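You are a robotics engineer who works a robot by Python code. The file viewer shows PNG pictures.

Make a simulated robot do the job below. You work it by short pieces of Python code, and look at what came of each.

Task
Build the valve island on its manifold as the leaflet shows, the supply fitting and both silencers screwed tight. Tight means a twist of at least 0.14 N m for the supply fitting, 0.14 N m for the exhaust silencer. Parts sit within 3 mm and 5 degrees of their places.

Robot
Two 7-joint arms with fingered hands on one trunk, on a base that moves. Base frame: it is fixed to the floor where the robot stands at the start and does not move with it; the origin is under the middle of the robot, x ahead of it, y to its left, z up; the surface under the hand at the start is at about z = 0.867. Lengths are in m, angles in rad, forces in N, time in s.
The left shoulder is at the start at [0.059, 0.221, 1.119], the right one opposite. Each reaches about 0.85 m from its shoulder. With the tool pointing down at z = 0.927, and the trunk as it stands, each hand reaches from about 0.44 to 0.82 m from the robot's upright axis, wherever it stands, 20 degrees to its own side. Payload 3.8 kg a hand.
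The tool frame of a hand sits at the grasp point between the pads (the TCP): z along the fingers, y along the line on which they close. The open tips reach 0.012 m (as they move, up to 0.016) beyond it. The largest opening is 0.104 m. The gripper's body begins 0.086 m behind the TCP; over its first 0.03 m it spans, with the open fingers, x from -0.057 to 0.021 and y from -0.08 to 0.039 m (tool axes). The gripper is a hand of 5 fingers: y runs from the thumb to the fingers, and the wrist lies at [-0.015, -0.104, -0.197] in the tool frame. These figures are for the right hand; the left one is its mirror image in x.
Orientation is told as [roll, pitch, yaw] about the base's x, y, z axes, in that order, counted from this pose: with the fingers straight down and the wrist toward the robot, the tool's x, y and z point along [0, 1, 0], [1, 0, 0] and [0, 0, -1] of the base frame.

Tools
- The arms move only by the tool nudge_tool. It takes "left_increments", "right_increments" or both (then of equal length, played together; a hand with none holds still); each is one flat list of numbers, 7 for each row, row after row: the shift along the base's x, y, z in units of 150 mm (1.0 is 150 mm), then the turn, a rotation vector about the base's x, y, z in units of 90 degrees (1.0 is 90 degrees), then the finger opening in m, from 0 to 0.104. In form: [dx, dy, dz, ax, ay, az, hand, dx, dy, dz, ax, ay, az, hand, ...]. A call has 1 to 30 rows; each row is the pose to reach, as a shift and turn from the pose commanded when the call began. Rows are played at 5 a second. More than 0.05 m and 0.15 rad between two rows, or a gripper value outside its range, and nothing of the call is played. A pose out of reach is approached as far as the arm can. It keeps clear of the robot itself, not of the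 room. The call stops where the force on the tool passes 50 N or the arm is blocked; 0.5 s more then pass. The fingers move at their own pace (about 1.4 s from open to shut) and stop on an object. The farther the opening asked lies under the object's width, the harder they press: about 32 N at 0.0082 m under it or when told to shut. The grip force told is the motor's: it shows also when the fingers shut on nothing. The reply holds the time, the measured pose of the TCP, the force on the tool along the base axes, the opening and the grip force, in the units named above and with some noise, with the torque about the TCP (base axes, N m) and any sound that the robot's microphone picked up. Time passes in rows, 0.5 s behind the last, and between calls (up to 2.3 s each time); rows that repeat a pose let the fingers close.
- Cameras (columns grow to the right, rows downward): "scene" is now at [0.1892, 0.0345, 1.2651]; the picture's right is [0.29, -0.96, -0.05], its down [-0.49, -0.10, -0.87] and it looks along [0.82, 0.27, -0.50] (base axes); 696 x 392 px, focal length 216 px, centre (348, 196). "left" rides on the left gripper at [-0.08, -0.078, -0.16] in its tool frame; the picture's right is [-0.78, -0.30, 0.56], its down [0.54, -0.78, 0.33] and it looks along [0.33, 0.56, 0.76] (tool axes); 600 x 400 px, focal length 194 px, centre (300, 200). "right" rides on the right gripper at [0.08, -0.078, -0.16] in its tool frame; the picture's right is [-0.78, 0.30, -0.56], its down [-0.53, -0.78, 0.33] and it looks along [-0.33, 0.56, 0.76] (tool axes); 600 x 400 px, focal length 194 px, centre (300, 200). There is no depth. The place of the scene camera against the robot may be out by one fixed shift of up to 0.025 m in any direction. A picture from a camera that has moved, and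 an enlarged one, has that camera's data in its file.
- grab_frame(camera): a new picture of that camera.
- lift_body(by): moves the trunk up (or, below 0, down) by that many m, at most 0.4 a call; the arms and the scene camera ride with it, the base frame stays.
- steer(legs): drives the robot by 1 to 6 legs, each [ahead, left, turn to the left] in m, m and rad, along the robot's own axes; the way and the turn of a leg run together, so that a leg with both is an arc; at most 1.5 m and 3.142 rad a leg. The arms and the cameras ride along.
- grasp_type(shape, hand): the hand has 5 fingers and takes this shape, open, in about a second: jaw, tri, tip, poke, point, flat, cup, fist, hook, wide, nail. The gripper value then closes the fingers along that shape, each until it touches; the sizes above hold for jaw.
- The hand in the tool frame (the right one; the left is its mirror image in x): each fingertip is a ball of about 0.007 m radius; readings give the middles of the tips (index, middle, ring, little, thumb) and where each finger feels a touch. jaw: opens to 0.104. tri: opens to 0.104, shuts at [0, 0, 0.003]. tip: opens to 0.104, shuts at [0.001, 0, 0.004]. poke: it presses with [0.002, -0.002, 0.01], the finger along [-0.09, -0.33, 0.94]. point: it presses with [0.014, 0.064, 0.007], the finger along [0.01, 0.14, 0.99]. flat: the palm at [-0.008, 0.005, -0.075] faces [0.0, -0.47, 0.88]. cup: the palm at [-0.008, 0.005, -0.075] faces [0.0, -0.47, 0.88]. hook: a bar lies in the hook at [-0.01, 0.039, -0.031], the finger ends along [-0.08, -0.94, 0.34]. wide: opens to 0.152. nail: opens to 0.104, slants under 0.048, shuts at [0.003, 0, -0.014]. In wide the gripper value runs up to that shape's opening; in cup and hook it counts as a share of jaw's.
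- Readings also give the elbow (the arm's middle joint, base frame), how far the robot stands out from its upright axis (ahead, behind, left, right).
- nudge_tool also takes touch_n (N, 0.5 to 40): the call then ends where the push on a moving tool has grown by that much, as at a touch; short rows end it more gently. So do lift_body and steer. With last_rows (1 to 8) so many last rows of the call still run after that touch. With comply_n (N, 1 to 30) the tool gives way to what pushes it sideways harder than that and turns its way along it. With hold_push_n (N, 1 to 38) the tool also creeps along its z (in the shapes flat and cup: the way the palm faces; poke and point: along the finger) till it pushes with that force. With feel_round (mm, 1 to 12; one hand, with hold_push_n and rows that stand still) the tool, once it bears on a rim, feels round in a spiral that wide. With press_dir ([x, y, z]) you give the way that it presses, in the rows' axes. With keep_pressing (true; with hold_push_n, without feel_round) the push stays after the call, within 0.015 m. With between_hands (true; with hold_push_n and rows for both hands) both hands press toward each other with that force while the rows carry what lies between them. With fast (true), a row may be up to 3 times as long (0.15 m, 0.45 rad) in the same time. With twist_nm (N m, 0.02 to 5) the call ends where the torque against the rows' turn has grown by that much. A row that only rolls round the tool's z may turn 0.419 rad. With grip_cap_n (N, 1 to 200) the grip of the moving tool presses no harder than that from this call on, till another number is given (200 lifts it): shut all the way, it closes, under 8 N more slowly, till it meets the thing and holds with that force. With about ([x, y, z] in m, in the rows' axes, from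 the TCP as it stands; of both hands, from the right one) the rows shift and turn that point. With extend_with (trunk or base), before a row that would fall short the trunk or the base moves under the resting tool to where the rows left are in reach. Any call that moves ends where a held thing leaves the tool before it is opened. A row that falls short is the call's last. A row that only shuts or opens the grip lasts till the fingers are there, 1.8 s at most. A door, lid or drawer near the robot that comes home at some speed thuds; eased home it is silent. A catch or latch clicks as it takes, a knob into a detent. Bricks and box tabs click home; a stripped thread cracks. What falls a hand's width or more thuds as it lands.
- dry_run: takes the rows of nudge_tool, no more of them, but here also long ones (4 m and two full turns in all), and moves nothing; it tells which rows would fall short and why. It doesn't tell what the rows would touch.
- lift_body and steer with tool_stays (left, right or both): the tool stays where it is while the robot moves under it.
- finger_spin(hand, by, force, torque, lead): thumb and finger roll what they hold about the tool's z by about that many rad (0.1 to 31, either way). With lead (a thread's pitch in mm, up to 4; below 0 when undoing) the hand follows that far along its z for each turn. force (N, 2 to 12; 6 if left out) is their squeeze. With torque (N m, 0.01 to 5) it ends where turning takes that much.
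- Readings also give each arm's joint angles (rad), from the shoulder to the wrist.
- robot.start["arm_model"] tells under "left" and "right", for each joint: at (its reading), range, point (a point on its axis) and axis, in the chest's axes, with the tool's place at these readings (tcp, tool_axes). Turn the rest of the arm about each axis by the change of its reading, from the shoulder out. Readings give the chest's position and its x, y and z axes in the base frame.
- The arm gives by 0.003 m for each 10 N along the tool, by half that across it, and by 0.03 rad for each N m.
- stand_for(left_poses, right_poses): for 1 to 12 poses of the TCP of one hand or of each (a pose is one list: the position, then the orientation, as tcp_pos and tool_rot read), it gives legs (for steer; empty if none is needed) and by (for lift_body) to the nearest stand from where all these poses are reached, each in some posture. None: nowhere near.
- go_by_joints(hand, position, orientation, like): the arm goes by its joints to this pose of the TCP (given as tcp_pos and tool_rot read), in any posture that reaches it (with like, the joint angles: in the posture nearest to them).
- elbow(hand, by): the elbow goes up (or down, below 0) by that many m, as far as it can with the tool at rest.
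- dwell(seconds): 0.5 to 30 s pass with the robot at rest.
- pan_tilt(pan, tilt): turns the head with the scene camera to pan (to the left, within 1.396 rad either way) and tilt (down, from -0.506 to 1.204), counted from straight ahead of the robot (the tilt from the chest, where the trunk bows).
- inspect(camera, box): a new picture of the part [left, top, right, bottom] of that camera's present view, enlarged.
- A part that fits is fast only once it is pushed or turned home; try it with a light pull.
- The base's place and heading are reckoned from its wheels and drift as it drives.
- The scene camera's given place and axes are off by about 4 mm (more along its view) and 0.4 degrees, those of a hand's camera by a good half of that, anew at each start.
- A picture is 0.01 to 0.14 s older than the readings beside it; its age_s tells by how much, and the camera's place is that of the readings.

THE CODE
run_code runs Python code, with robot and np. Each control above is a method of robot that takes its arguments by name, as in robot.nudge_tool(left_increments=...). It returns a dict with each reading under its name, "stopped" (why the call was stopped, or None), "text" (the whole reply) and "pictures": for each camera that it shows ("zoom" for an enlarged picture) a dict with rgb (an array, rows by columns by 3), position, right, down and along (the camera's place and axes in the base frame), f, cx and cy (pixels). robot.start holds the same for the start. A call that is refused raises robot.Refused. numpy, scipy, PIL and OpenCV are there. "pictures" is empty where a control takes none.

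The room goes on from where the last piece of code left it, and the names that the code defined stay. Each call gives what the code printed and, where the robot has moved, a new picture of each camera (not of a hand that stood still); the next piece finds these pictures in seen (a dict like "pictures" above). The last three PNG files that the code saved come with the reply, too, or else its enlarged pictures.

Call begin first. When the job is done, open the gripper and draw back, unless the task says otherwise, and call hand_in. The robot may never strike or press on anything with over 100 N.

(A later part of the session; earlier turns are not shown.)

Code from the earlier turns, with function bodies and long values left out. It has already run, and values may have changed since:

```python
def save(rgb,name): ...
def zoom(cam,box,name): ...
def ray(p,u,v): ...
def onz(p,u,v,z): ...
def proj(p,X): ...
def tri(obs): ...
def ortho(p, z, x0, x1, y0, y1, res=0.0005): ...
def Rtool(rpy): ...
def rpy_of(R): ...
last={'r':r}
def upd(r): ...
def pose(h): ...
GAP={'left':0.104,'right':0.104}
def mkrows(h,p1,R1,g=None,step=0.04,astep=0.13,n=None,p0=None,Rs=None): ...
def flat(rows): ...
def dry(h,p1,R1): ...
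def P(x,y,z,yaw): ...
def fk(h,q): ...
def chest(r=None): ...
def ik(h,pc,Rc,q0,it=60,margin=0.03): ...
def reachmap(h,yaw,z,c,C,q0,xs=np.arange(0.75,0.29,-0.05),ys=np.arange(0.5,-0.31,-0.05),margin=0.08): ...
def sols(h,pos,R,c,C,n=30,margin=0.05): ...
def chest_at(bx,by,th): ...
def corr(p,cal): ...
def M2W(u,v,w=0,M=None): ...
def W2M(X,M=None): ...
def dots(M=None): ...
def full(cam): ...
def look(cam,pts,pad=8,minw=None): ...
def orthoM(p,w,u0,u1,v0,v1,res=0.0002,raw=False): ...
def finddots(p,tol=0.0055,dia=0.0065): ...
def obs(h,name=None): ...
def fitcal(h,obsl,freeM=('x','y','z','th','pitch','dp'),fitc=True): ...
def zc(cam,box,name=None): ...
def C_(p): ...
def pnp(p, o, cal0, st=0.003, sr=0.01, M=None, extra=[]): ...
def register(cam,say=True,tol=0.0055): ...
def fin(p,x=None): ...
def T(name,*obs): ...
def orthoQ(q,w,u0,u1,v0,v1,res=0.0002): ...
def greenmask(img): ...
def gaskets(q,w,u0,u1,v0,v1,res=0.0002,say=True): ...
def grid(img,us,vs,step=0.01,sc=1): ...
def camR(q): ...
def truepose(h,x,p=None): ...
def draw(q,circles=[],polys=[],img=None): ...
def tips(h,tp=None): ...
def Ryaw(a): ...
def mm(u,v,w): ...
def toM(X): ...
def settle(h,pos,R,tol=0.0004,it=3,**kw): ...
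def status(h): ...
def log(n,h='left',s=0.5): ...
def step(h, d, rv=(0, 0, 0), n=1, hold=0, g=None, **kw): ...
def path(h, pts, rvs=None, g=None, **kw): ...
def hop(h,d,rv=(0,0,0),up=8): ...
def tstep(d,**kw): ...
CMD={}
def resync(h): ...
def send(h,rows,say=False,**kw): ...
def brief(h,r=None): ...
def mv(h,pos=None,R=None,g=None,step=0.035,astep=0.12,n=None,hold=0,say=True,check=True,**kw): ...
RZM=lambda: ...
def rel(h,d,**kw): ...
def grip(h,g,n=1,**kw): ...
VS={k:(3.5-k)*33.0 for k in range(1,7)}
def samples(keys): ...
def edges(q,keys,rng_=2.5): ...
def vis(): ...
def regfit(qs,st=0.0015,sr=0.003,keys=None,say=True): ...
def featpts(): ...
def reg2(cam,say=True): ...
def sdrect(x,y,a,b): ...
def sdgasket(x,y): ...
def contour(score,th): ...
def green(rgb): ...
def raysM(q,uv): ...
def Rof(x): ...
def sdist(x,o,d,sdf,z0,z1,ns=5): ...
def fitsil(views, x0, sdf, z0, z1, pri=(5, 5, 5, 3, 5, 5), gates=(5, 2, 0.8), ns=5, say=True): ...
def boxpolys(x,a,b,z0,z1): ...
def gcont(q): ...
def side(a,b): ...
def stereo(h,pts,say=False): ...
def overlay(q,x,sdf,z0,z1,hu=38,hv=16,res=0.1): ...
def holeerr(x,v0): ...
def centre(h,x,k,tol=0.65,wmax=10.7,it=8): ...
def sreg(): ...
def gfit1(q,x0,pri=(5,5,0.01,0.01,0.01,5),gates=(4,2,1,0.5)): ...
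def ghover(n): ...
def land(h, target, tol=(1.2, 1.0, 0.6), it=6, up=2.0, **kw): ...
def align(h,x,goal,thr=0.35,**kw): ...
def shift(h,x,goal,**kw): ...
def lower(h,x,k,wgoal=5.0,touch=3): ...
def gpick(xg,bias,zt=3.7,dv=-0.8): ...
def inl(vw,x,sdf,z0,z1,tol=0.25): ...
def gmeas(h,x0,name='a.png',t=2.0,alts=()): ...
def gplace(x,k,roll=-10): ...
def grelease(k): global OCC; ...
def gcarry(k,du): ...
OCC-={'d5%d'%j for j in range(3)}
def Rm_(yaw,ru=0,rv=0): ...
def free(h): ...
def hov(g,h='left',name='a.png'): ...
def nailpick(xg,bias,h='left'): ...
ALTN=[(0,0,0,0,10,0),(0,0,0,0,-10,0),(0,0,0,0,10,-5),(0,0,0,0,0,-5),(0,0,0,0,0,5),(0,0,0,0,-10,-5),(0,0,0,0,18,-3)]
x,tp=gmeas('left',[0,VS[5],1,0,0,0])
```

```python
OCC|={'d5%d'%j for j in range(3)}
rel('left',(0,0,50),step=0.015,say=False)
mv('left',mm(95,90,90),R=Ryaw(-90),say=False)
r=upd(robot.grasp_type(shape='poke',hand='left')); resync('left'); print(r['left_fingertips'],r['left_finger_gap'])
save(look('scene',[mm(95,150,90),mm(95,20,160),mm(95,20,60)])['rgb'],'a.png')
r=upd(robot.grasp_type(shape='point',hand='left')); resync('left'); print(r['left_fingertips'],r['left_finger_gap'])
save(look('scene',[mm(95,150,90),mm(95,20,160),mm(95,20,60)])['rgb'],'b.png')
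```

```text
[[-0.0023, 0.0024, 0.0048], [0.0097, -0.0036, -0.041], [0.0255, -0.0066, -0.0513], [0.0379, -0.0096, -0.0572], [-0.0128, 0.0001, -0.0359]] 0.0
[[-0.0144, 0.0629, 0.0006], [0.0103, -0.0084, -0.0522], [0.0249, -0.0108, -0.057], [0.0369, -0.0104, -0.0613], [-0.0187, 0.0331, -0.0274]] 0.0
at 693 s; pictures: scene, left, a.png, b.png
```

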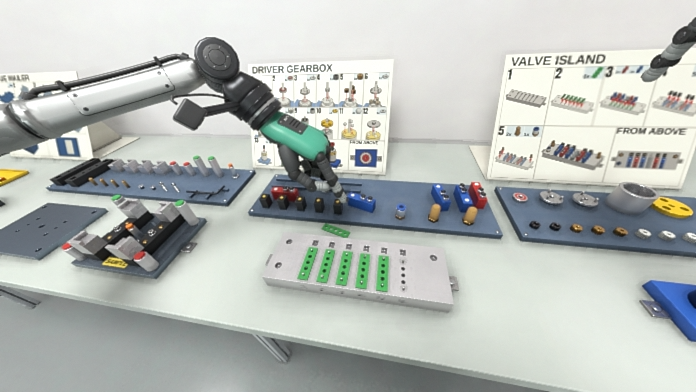

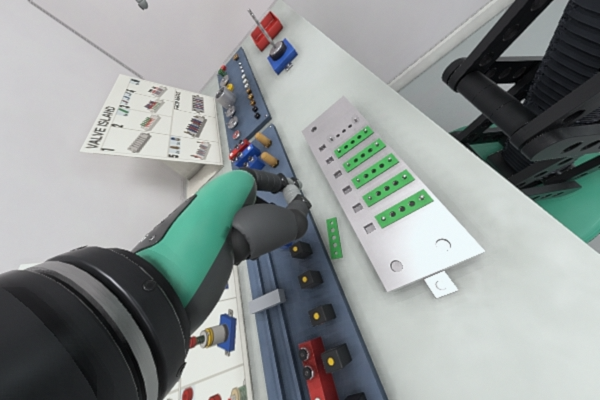

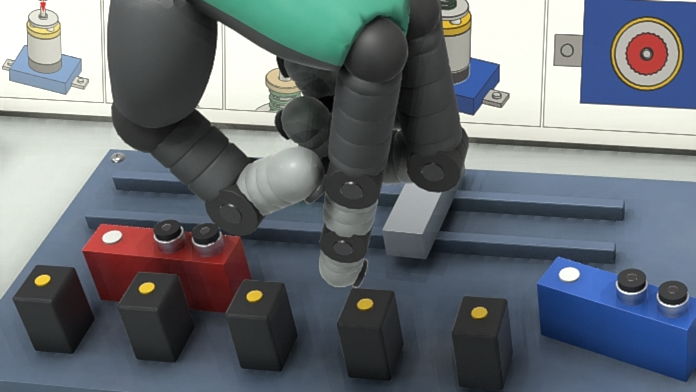

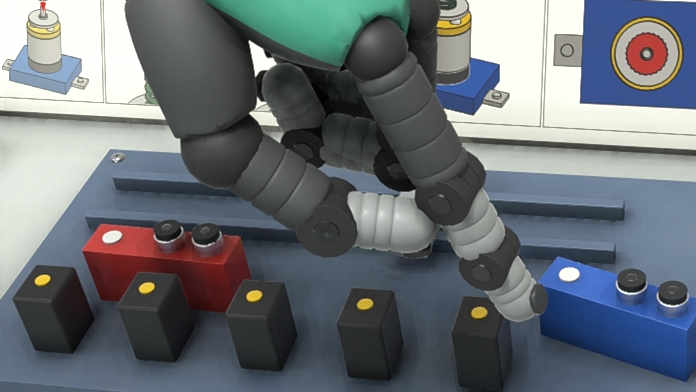

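```python
Rp=Rm_(-90,0,-6)
def idx(h='left'): return np.array(last['r'][h+'_fingertips'][0])
def at_idx(X,R): return X-R@idx()
mv('left',at_idx(mm(100.6,46.5,10),Rp),R=Rp,g=0.0,step=0.015)
xg,bias=hov([104,58,-28.5,0,0,73.5])
print(toM(pose('left')[0]+np.array(last['r']['left_fingertips'])@pose('left')[1].T))
```

```text
l t=697 M[115.5 111.6  12.6] rot[  5.5   0.1 -90. ] F[0.3, -0.9, -0.1] gap 0.0 grip 0.0 q[ 1.8  1.3 -1.7  1.9  2.  -1.  -1. ] elb 1.12
   edges 96 inl 94 med 0.055 x [-1.   -0.26  1.99] [-0.18 -0.16  0.08]
   fit [104.94  56.17 -31.86  -0.19   0.85  72.77] grow -0.14 n [457] med 0.038
   bias [ 2.26 -0.98 -0.43] tips [104.17  51.     9.08] [96.73 78.9  36.97] tcp [117.25 110.11  12.39]
[[101.94  52.28   9.63]
 [119.52 118.55  70.62]
 [134.36 121.03  78.28]
 [145.33 121.11  83.26]
 [ 94.65  80.23  37.51]]
at 699 s; pictures: scene, left, a.png
```

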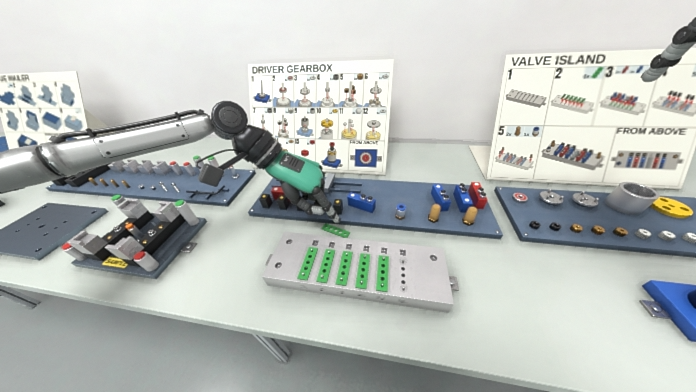

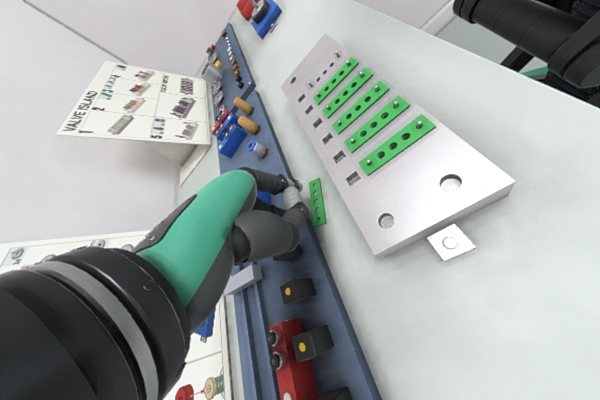

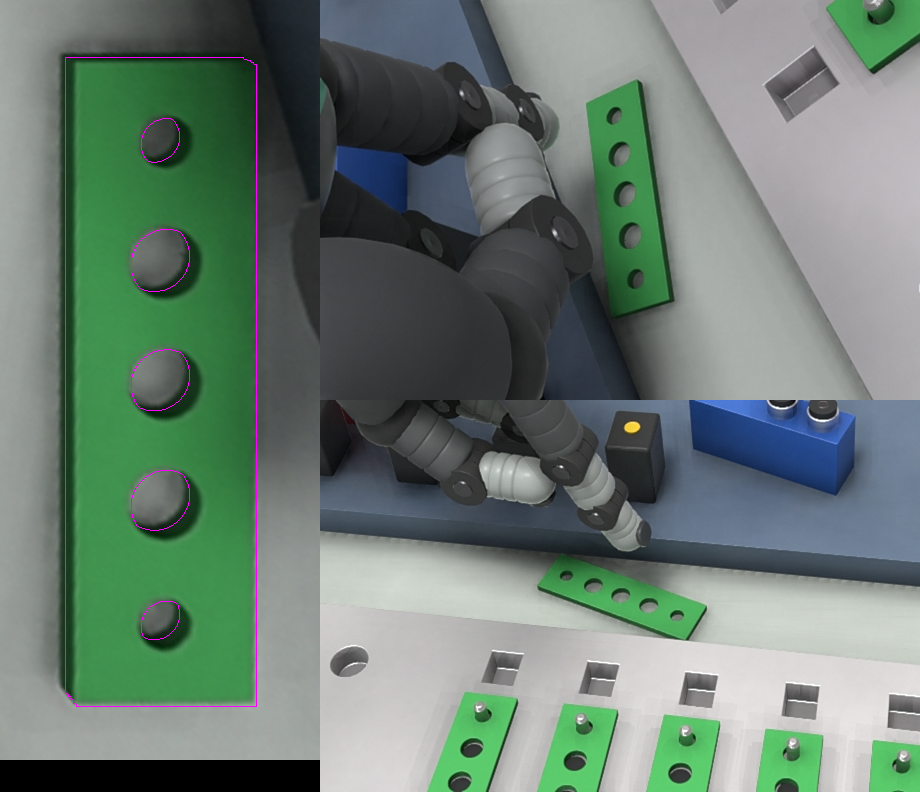

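```python
p0=pose('left')[0]
mv('left',p0+mm(100.6,46.2,-8)-mm(104.2,51,9.1),step=0.006,touch_n=3)
mv('left',p0+mm(100.6,46.2,-26)-mm(104.2,51,9.1),step=0.002,touch_n=3)
save(side(look('left',[mm(80,20,-28),mm(125,95,-28)])['rgb'],look('scene',[mm(100,50,-20)])['rgb']),'a.png')
```

```text
l t=702 M[112.8 105.9  -4.9] rot[  5.5   0.1 -90. ] F[0.0, 0.1, 0.3] gap 0.0 grip 0.0 q[ 1.8  1.3 -1.7  1.9  2.  -1.  -1. ] elb 1.12
l t=705 M[110.3 108.4 -19.7] rot[  5.6  -0.2 -90. ] F[-0.1, 0.2, 0.3] gap 95.9 grip 0.0 q[ 1.7  1.3 -1.7  1.9  2.  -1.  -1.1] elb 1.12 STOPPED: stopped in row 9 (left hand): the force on the tool changed by as much as was asked; the commanded pose now lies on the row's line, as far along as the tool got
at 705 s; pictures: scene, left, a.png
```

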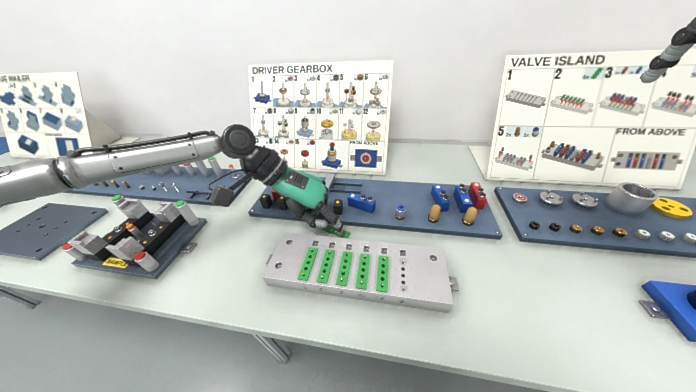

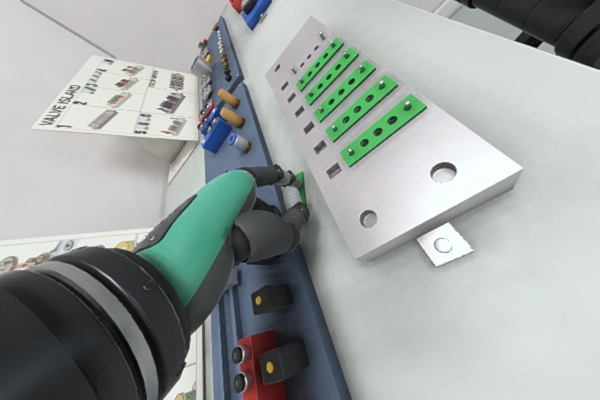

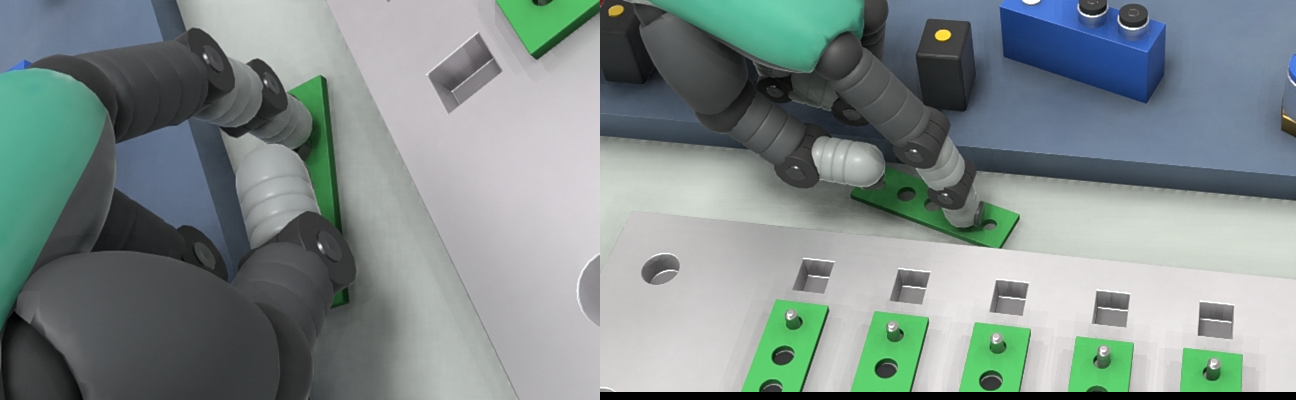

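```python
def drag(d,f=3.5,st=8.0):
    d=np.array(d,float); n=int(np.ceil(np.linalg.norm(d)/st))
    rows=[[0]*6+[GAP['left']]]*3+[list(RZM()@d*(i/n)/150)+[0,0,0,GAP['left']] for i in range(1,n+1)]
    try: r=send('left',rows,say=True,hold_push_n=f,press_dir=[0,0,-1])
    except robot.Refused as e:
        print(e); r=send('left',rows,say=True,hold_push_n=f)
    X=pose('left')[0]+pose('left')[1]@idx(); print('   pad',toM(X))
    save(side(look('left',[X+[0.03,0.05,0],X-[0.03,0.03,0]])['rgb'],look('scene',[X])['rgb']),'a.png')
drag((-7,-60,0))
```

```text
l t=710 M[103.5  48.6 -23.2] rot[  5.8  -0.3 -89.9] F[0.1, 0.0, 3.5] gap 95.9 grip 0.0 q[ 1.7  1.2 -1.7  1.9  1.9 -0.9 -0.9] elb 1.11 | left_touch: [[-0.0173, 0.0651, 0.0051], -, -, -, -]
   pad [ 89.96 -13.6  -24.77]
at 710 s; pictures: scene, left, a.png
```

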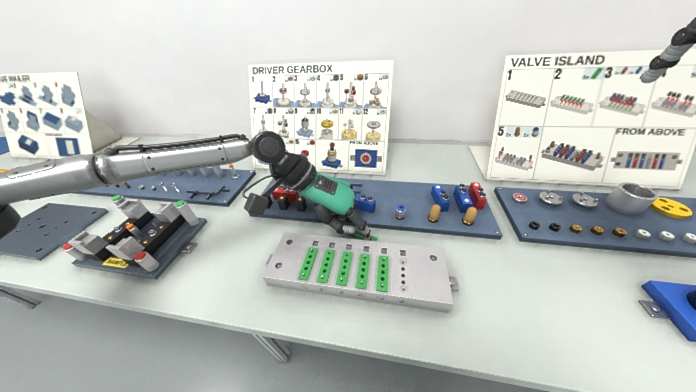

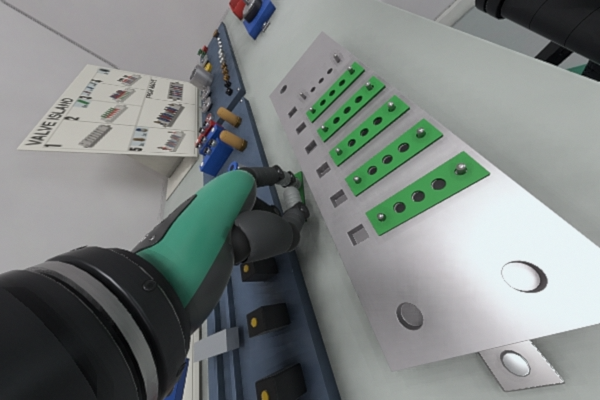

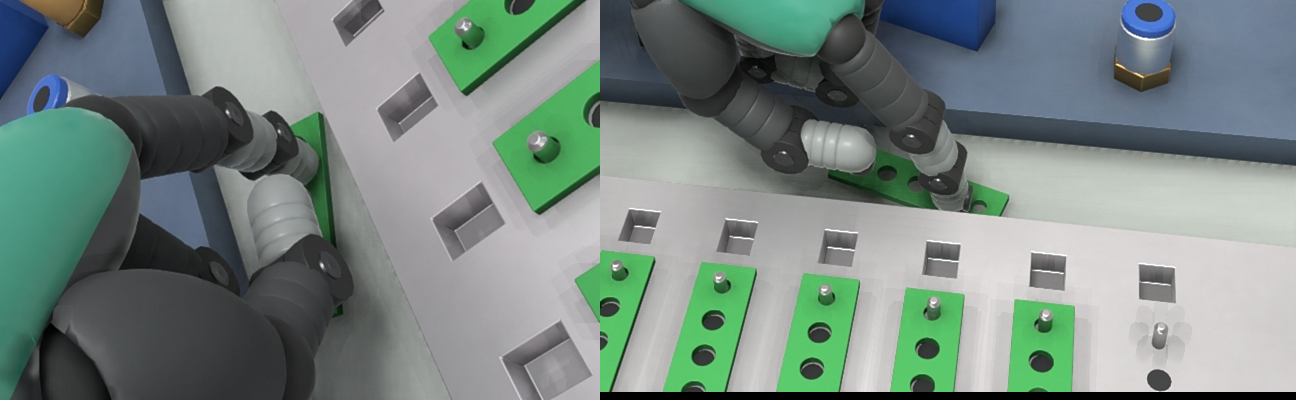

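```python
def can(h,d):
    rows=mkrows(h,CMD[h]['p']+RZM()@np.array(d,float)/1000,CMD[h]['R'],p0=CMD[h]['p'],Rs=CMD[h]['R'])
    return robot.dry_run(**{h+'_increments':flat(rows)})['text'].split('\n')[0]
print(can('left',(0,-240,0)),can('left',(-100,-240,0)))
drag((2,-120,0))
drag((0,-115,0))
```

```text
every row is in reach every row is in reach
l t=716 M[106.  -72.4 -22. ] rot[  5.8  -0.2 -89.9] F[-0.5, 0.2, 2.5] gap 95.9 grip 0.0 q[ 1.7  0.8 -1.7  1.8  1.7 -0.8 -0.6] elb 1.11 | left_touch: [[-0.0164, 0.0657, 0.0043], -, -, -, -]
   pad [  93.69 -135.37  -23.16]
l t=721 M[ 105.4 -188.1  -21.9] rot[  5.8  -0.3 -89.9] F[-0.8, -0.2, 2.7] gap 0.0 grip 0.0 q[ 1.7  0.5 -1.7  1.6  1.6 -0.8 -0.4] elb 1.11 | left_touch: [[-0.0173, 0.0661, 0.0048], -, -, -, -]
   pad [  91.42 -250.92  -23.11]
at 721 s; pictures: scene, left, a.png
```

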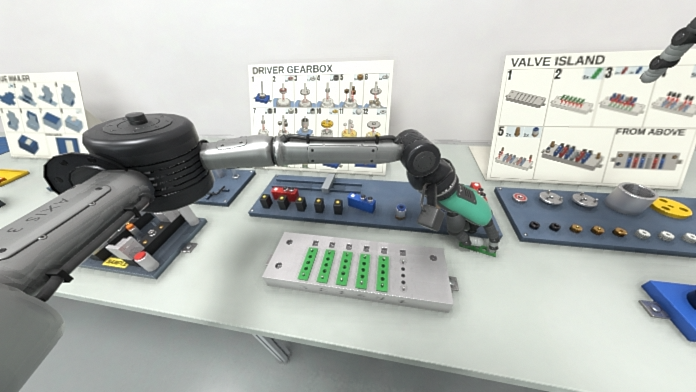

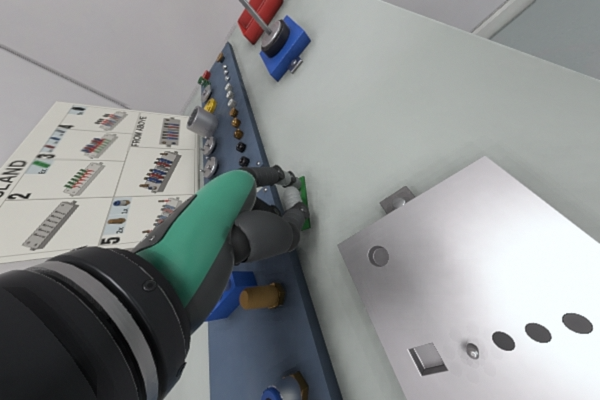

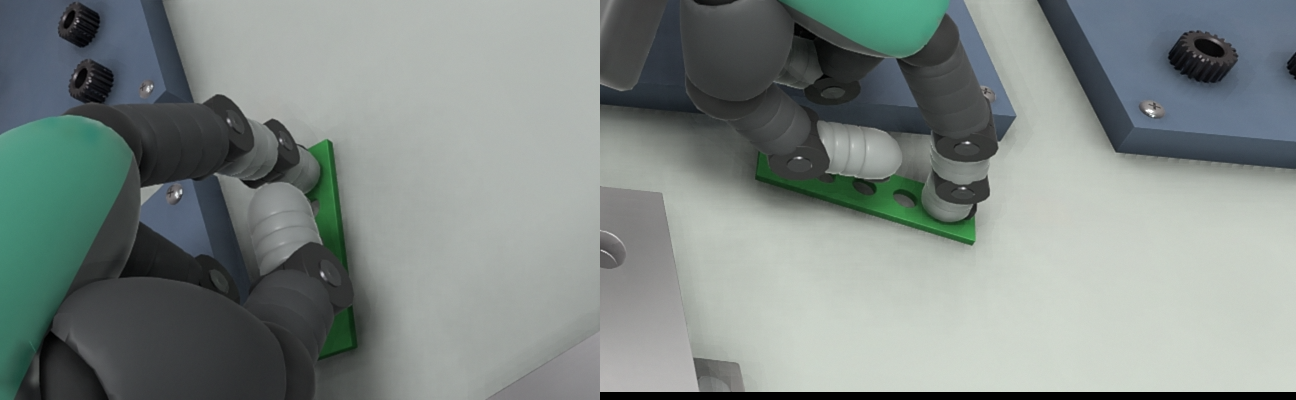

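```python
drag((-62,-6,0))
rel('left',(0,0,90),step=0.015)
xs=sreg(); b=fin(look('scene',[mm(0,-190,-28),mm(70,-280,-28)]),xs)
save(grid(*orthoQ(b,-0.0285,-0.02,0.09,-0.29,-0.14,0.0002)),'b.png')
for yaw in (-16,-30,-45):
    rows=mkrows('left',mm(38,-232,-35),Ryaw(yaw),p0=CMD['left']['p'],Rs=CMD['left']['R'])
    print(yaw,robot.dry_run(left_increments=flat(rows))['text'].split('\n')[0])
```

```text
l t=726 M[  43.9 -194.4  -22.1] rot[  6.1  -0.2 -89.7] F[0.1, 0.4, 2.5] gap 96.0 grip 0.1 q[ 1.7  0.5 -1.7  1.9  1.5 -0.8 -0.1] elb 1.11 | left_touch: [[-0.0172, 0.0661, 0.0051], -, -, -, -]
   pad [  30.42 -256.85  -22.39]
l t=729 M[  43.7 -192.4   64.9] rot[  6.1   0.  -89.9] F[-0.3, 0.2, 0.1] gap 0.0 grip 0.2 q[ 1.8  0.5 -1.6  1.9  1.6 -0.9 -0.1] elb 1.15
-16 every row is in reach
-30 every row is in reach
-45 every row is in reach
at 731 s; pictures: scene, left, a.png, b.png
```

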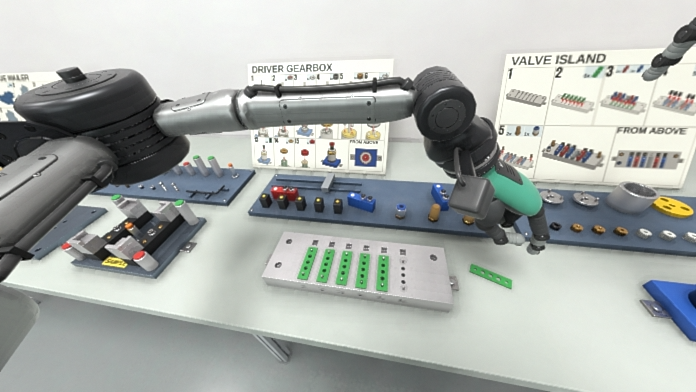

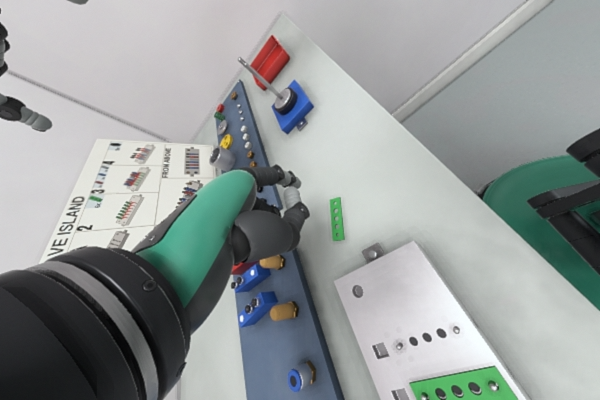

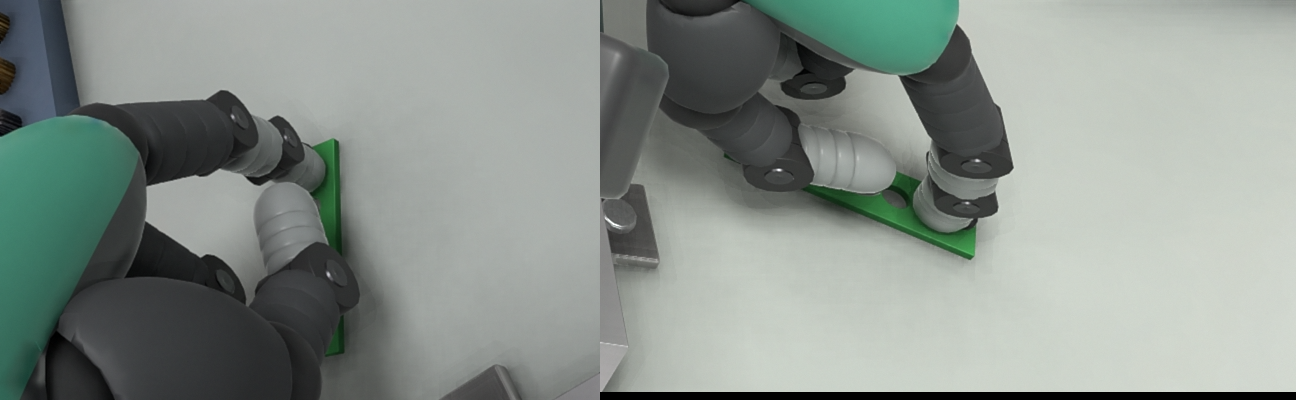

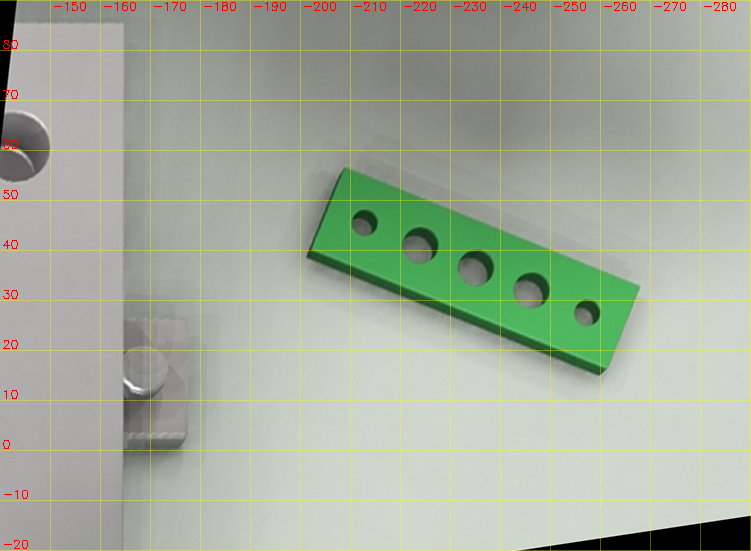

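```python
upd(robot.grasp_type(shape='nail',hand='left')); resync('left'); GAP['left']=0.028
mv('left',mm(36,-230,50),R=Ryaw(-22),g=0.028)
mv('left',mm(36,-233,-8),step=0.012)
xg,bias=hov([36,-235,-29,0,0,68])
```

```text
l t=736 M[  34.9 -230.6   51.7] rot[  0.   -0.2 -22.2] F[0.3, 0.4, -0.5] gap 28.6 grip 0.1 q[ 2.   0.2 -1.7  1.9  1.1 -1.4  1.5] elb 1.18
l t=738 M[  36.6 -234.6   -7.9] rot[  0.1  -0.1 -22.2] F[-0.4, 0.2, 0.3] gap 28.3 grip 0.1 q[ 1.9  0.2 -1.8  1.9  1.  -1.3  1.6] elb 1.15
   edges 87 inl 87 med 0.072 x [-0.01  1.01 -0.08] [-0.15 -0.02 -0.08]
   fit [  37.56 -234.67  -30.51    0.15    0.01   68.15] grow 0.06 n [636] med 0.023
   bias [-1.    1.08 -0.35] tips [  54.49 -243.47    5.58] [  13.96 -226.86    7.65] tcp [  35.52 -233.06   -8.23]
at 740 s; pictures: scene, left, a.png
```

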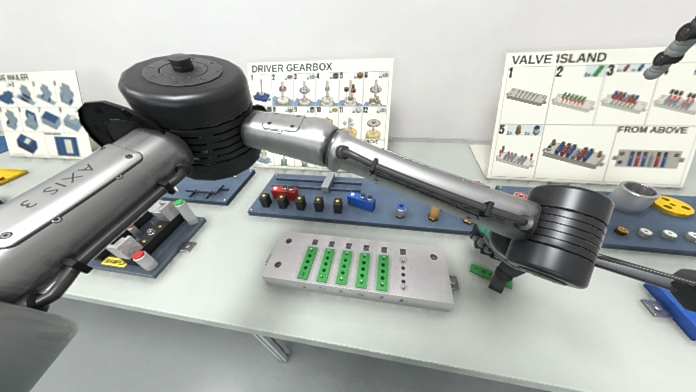

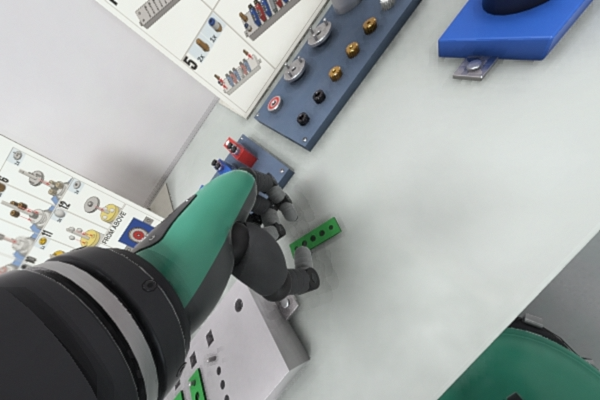

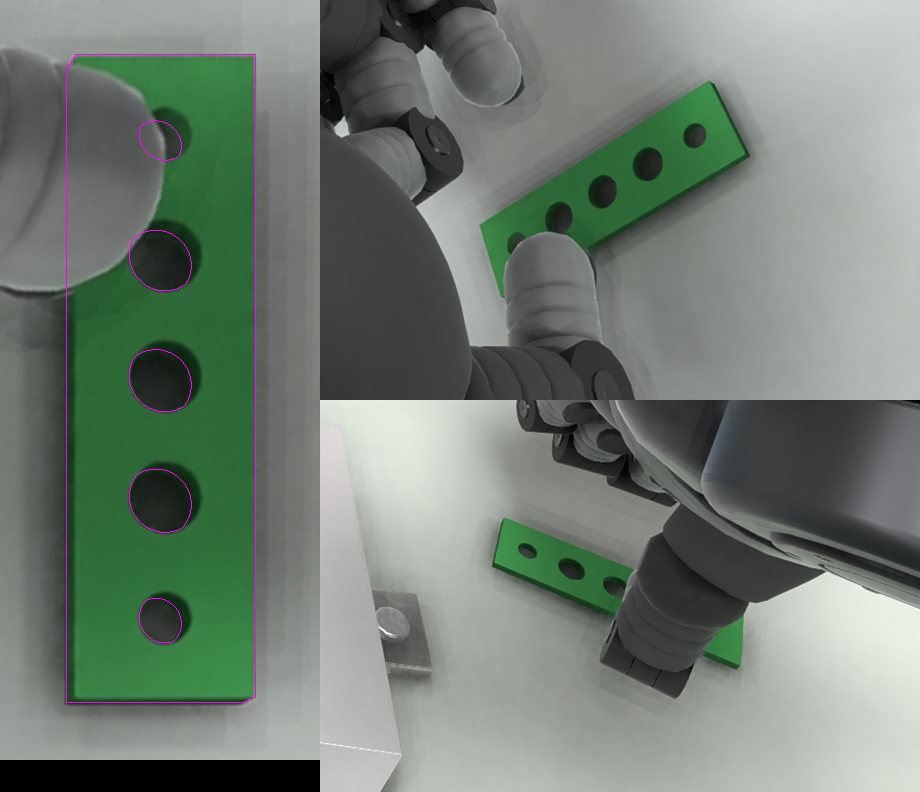

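```python
nailpick(xg,bias)
grip('left',0.0,n=8,grip_cap_n=5,hold_push_n=3)
rel('left',(0,0,24),step=0.008)
save(look('left',[mm(10,-200,-5),mm(60,-270,-5)])['rgb'],'a.png')
```

```text
l t=743 M[  38.9 -233.   -29.8] rot[  0.1  -0.2 -22.1] F[0.0, -1.2, 0.5] gap 28.3 grip 0.1 q[ 1.8  0.2 -1.8  1.9  0.9 -1.3  1.6] elb 1.14
   land 0 [-0.9  0.8  1.2]
l t=745 M[  40.2 -231.9  -40.6] rot[  0.1  -0.2 -22.1] F[-0.08, 0.02, 0.23] gap 28.3 grip 0.0 q[ 1.8  0.2 -1.8  1.9  0.9 -1.3  1.6] elb 1.14 | left_touch: [[-0.0065, 0.0169, -0.0068], -, -, -, [-0.0007, -0.0218, -0.0067]]
[[-0.0025, 0.0215, -0.0138], [0.0093, -0.0037, -0.0473], [0.024, -0.0073, -0.0551], [0.0367, -0.0071, -0.062], [-0.0001, -0.0212, -0.015]]
l t=747 M[  38.3 -232.   -40.1] rot[  0.1  -0.2 -22.2] F[0.19, -0.08, 3.29] gap 13.0 grip 4.9 q[ 1.8  0.2 -1.8  1.9  0.9 -1.3  1.6] elb 1.14 | left_touch: [[-0.0008, 0.0078, -0.008], -, -, -, [-0.0002, -0.0106, -0.0084]]
l t=748 M[  41.3 -232.   -15.9] rot[  0.1  -0.2 -22.2] F[0.5, -0.2, -0.7] gap 12.1 grip 5.0 q[ 1.8  0.2 -1.8  1.9  0.9 -1.3  1.6] elb 1.14 | left_touch: [[0.001, 0.0069, -0.0089], -, -, -, [0.0008, -0.011, -0.0071]]
at 749 s; pictures: scene, left, a.png
```

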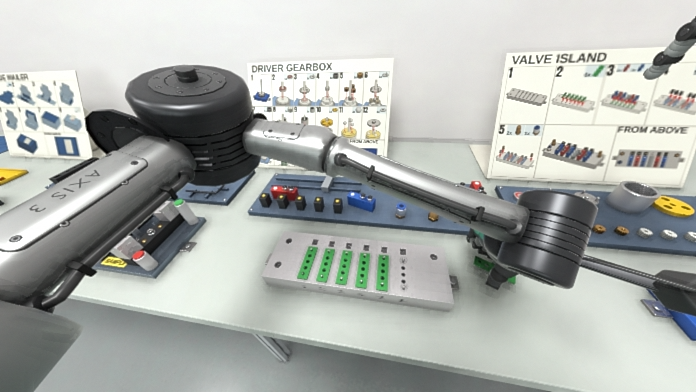

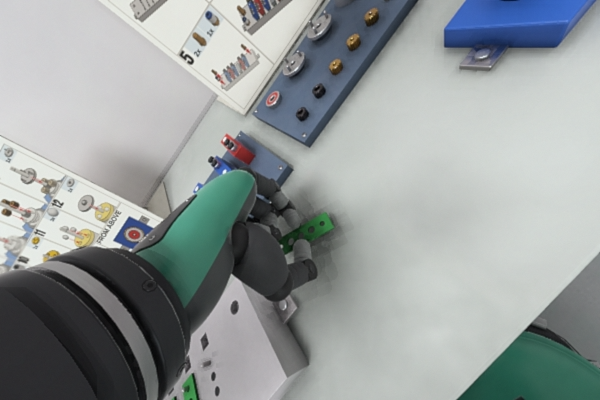

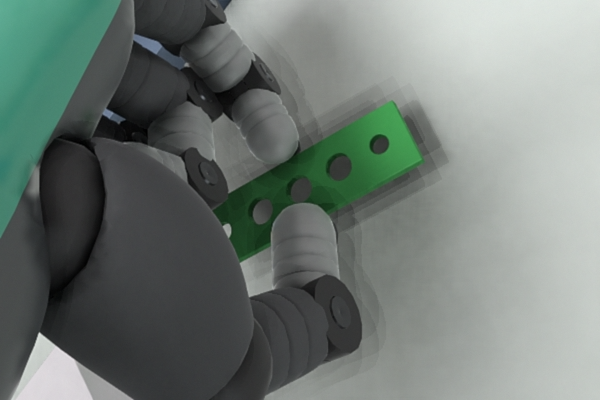

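```python
rel('left',(0,0,50),step=0.01,say=False)
mv('left',mm(25,-170,38),R=Ryaw(-90),step=0.02,astep=0.09)
mv('left',mm(2,VS[6]-1,20),step=0.015)
t=toM(pose('left')[0])
x,tp=gmeas('left',[t[0]-2,t[1]+2,t[2]+7,0,0,0],alts=ALTN); x2,tp=gmeas('left',x); x=(x+x2)/2
```

```text
l t=756 M[  24.2 -169.4   38.6] rot[ -0.1   0.2 -89.8] F[-0.2, -0.2, -0.9] gap 12.1 grip 4.9 q[ 1.8  0.6 -1.6  1.9  1.7 -0.9 -0.1] elb 1.14 | left_touch: [[0.0011, 0.0083, -0.0079], -, -, -, [0.0022, -0.0096, -0.0064]]
l t=758 M[  0.9 -85.2  18.7] rot[ -0.1   0.1 -89.7] F[0.5, 0.2, -0.1] gap 12.1 grip 4.0 q[ 1.8  0.9 -1.7  2.2  1.7 -0.9 -0.2] elb 1.13 | left_touch: [[0.0016, 0.0079, -0.008], -, -, -, [0.0023, -0.0106, -0.0066]]
   gasket [ -2.83 -82.67  25.7   -3.14 -10.71   0.79] inl 1709 from read tcp [-3.83  2.25  7.38]
   gasket [ -2.98 -82.74  25.76  -4.5  -10.58  -1.03] inl 1622 from read tcp [-3.97  2.28  7.44]
at 764 s; pictures: scene, left, a.png
```

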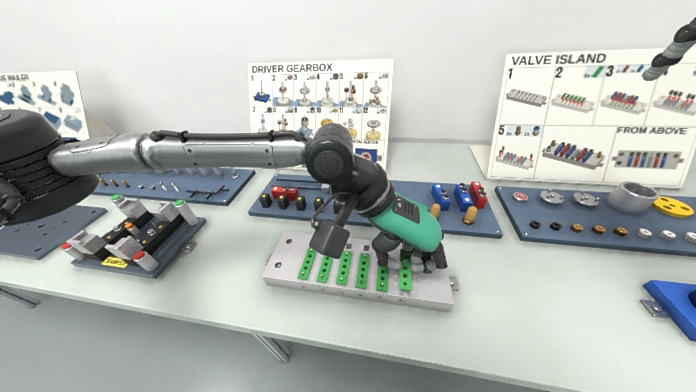

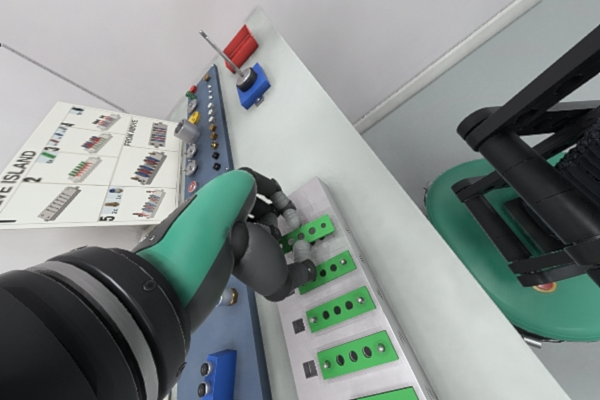

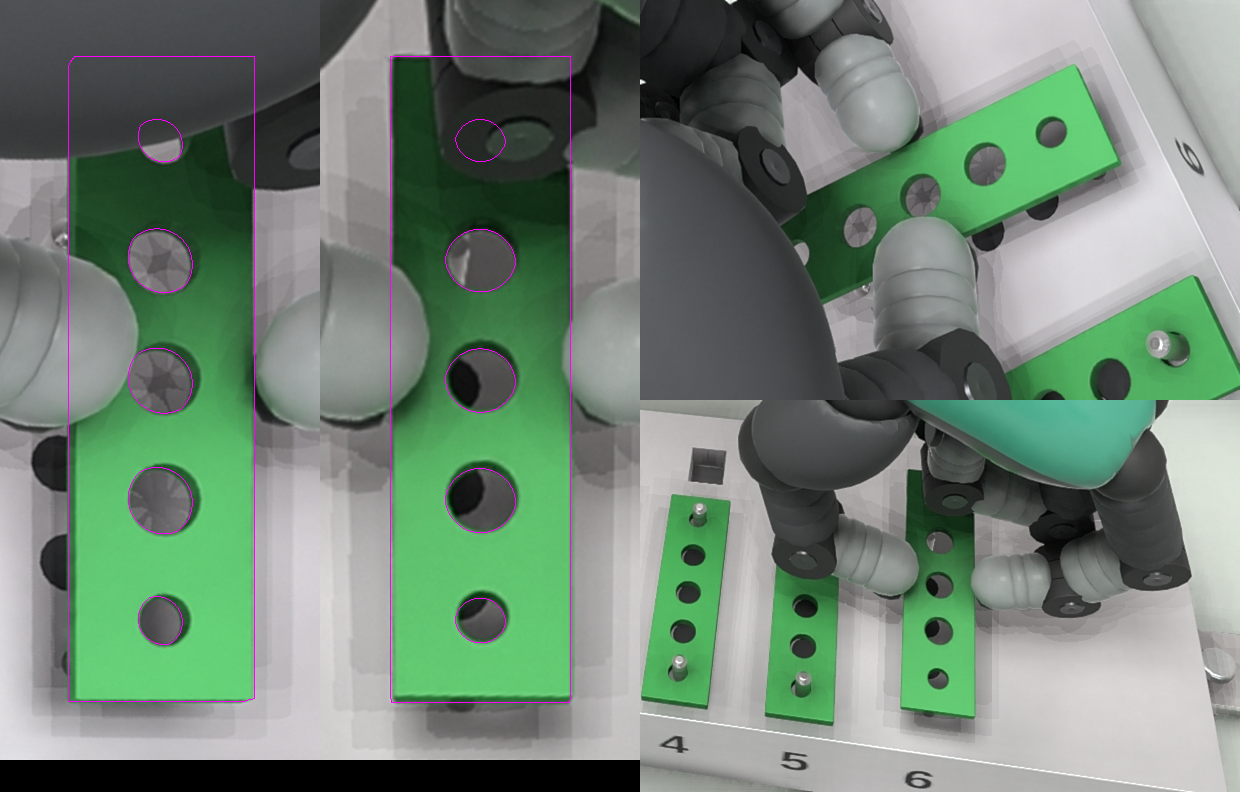

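```python
OCC|={'d6%d'%j for j in range(3)}
x=gplace(x,6,roll=-3)
```

```text
gasket [ -0.91 -83.71  17.75  -0.25  -0.42  -1.05] inl 1979 from read tcp [-2.55  0.99  6.43]
   gasket [ -0.94 -83.74  17.84  -0.07  -0.37  -1.01] inl 1942 from read tcp [-2.59  0.86  6.52]
   gasket [ -0.61 -81.8   14.72  -0.67   0.16   1.72] inl 1955 from read tcp [-2.09  0.16  8.7 ]
l t=780 M[  2.7 -83.9  -4.9] rot[-11.2   0.9 -88.9] F[-0.5, 0.5, 0.1] gap 11.9 grip 5.3 q[ 1.7  0.8 -1.7  2.   1.9 -0.9 -0.3] elb 1.11 | left_touch: [[0.0014, 0.0078, -0.0079], -, -, -, [0.0011, -0.0103, -0.0065]]
   gasket [ -0.87 -81.93   4.08  -0.65  -2.34   0.3 ] inl 1683 from read tcp [-3.61  2.    8.76]
[array([-0.85,  0.44,  3.1 ]), array([-0.89,  0.7 ,  5.05])]
at 782 s; pictures: scene, left, a.png
```

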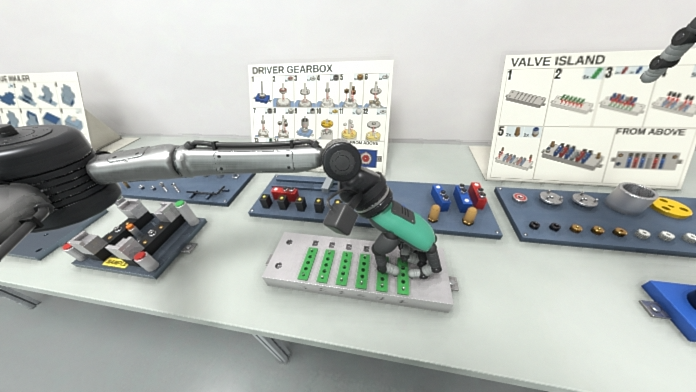

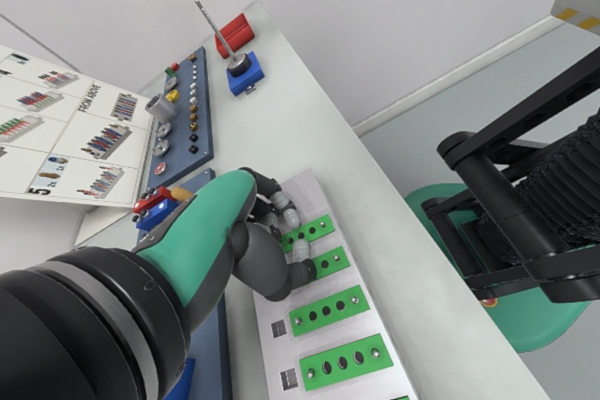

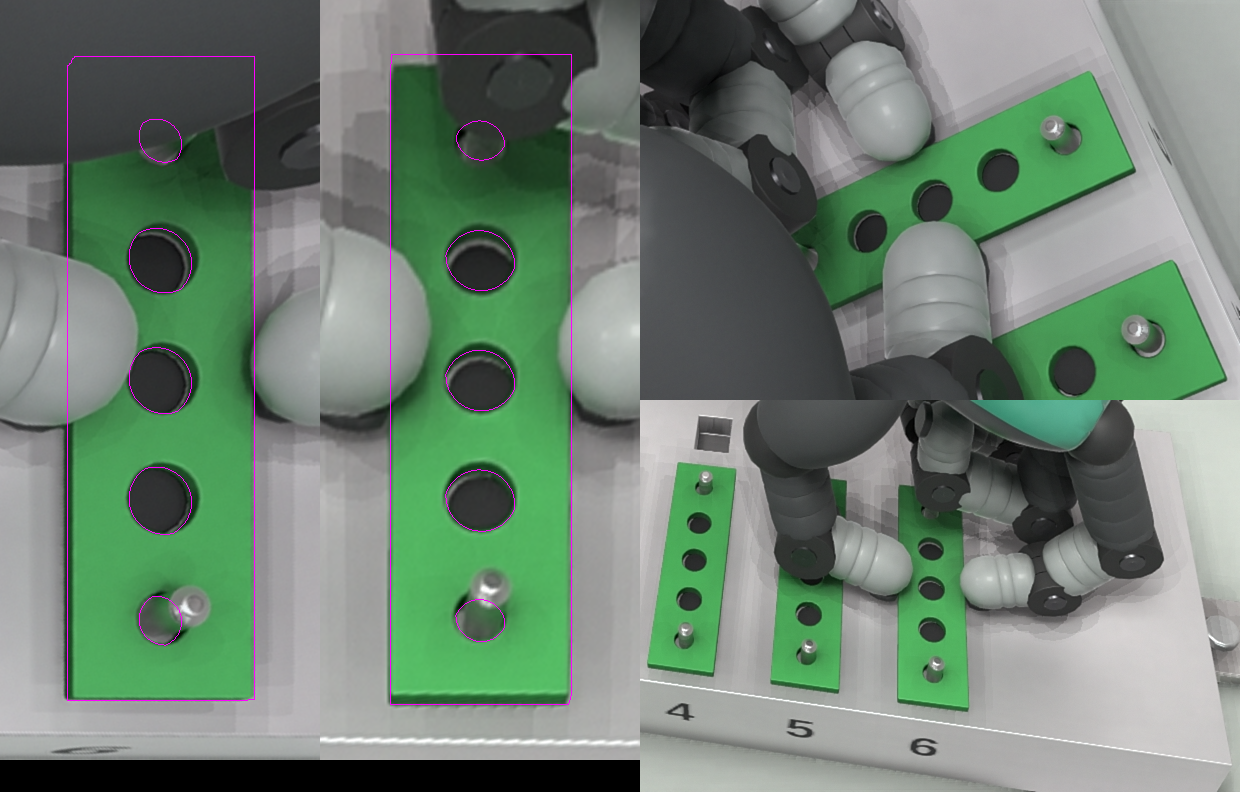

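```python
grip('left',0.028,n=2); assert free('left')
rel('left',(0,0,16),step=0.004,say=False)
rel('left',(0,0,40),step=0.012,say=False)
mv('left',mm(200,60,60),R=Ryaw(-90))
upd(robot.dwell(seconds=0.5)); xl=reg2('left'); xs=reg2('scene')
pts=[mm(-35,95,0),mm(55,95,0),mm(-35,-95,0),mm(55,-95,0)]
a=fin(look('left',pts,pad=3),xl); b=fin(look('scene',pts,pad=3),xs)
save(side(a['rgb'],b['rgb']),'a.png')
save(np.vstack([grid(*orthoQ(a,0.002,-0.04,0.04,-0.1,0.1,0.0002)),grid(*orthoQ(b,0.002,-0.04,0.04,-0.1,0.1,0.0002))]),'b.png')
```

```text
l t=786 M[  2.7 -83.9  -4.7] rot[-11.2   0.9 -88.9] F[-0.04, 0.02, 0.23] gap 27.6 grip 0.1 q[ 1.7  0.8 -1.7  2.   1.9 -0.9 -0.3] elb 1.11
l t=791 M[203.8  58.   60.2] rot[ -0.1   0.1 -90.1] F[-0.4, 0.5, -0.2] gap 27.8 grip 0.1 q[ 1.7  0.9 -1.5  1.4  2.1 -1.3 -1. ] elb 1.13
   edges 73 inl 71 med 0.068 x [ 0.27 -1.09  0.35] [-0.22  0.01  0.16]
   edges 88 inl 88 med 0.038 x [-0.22 -0.26 -0.21] [-0.02  0.03  0.  ]
at 793 s; pictures: scene, left, a.png, b.png
```

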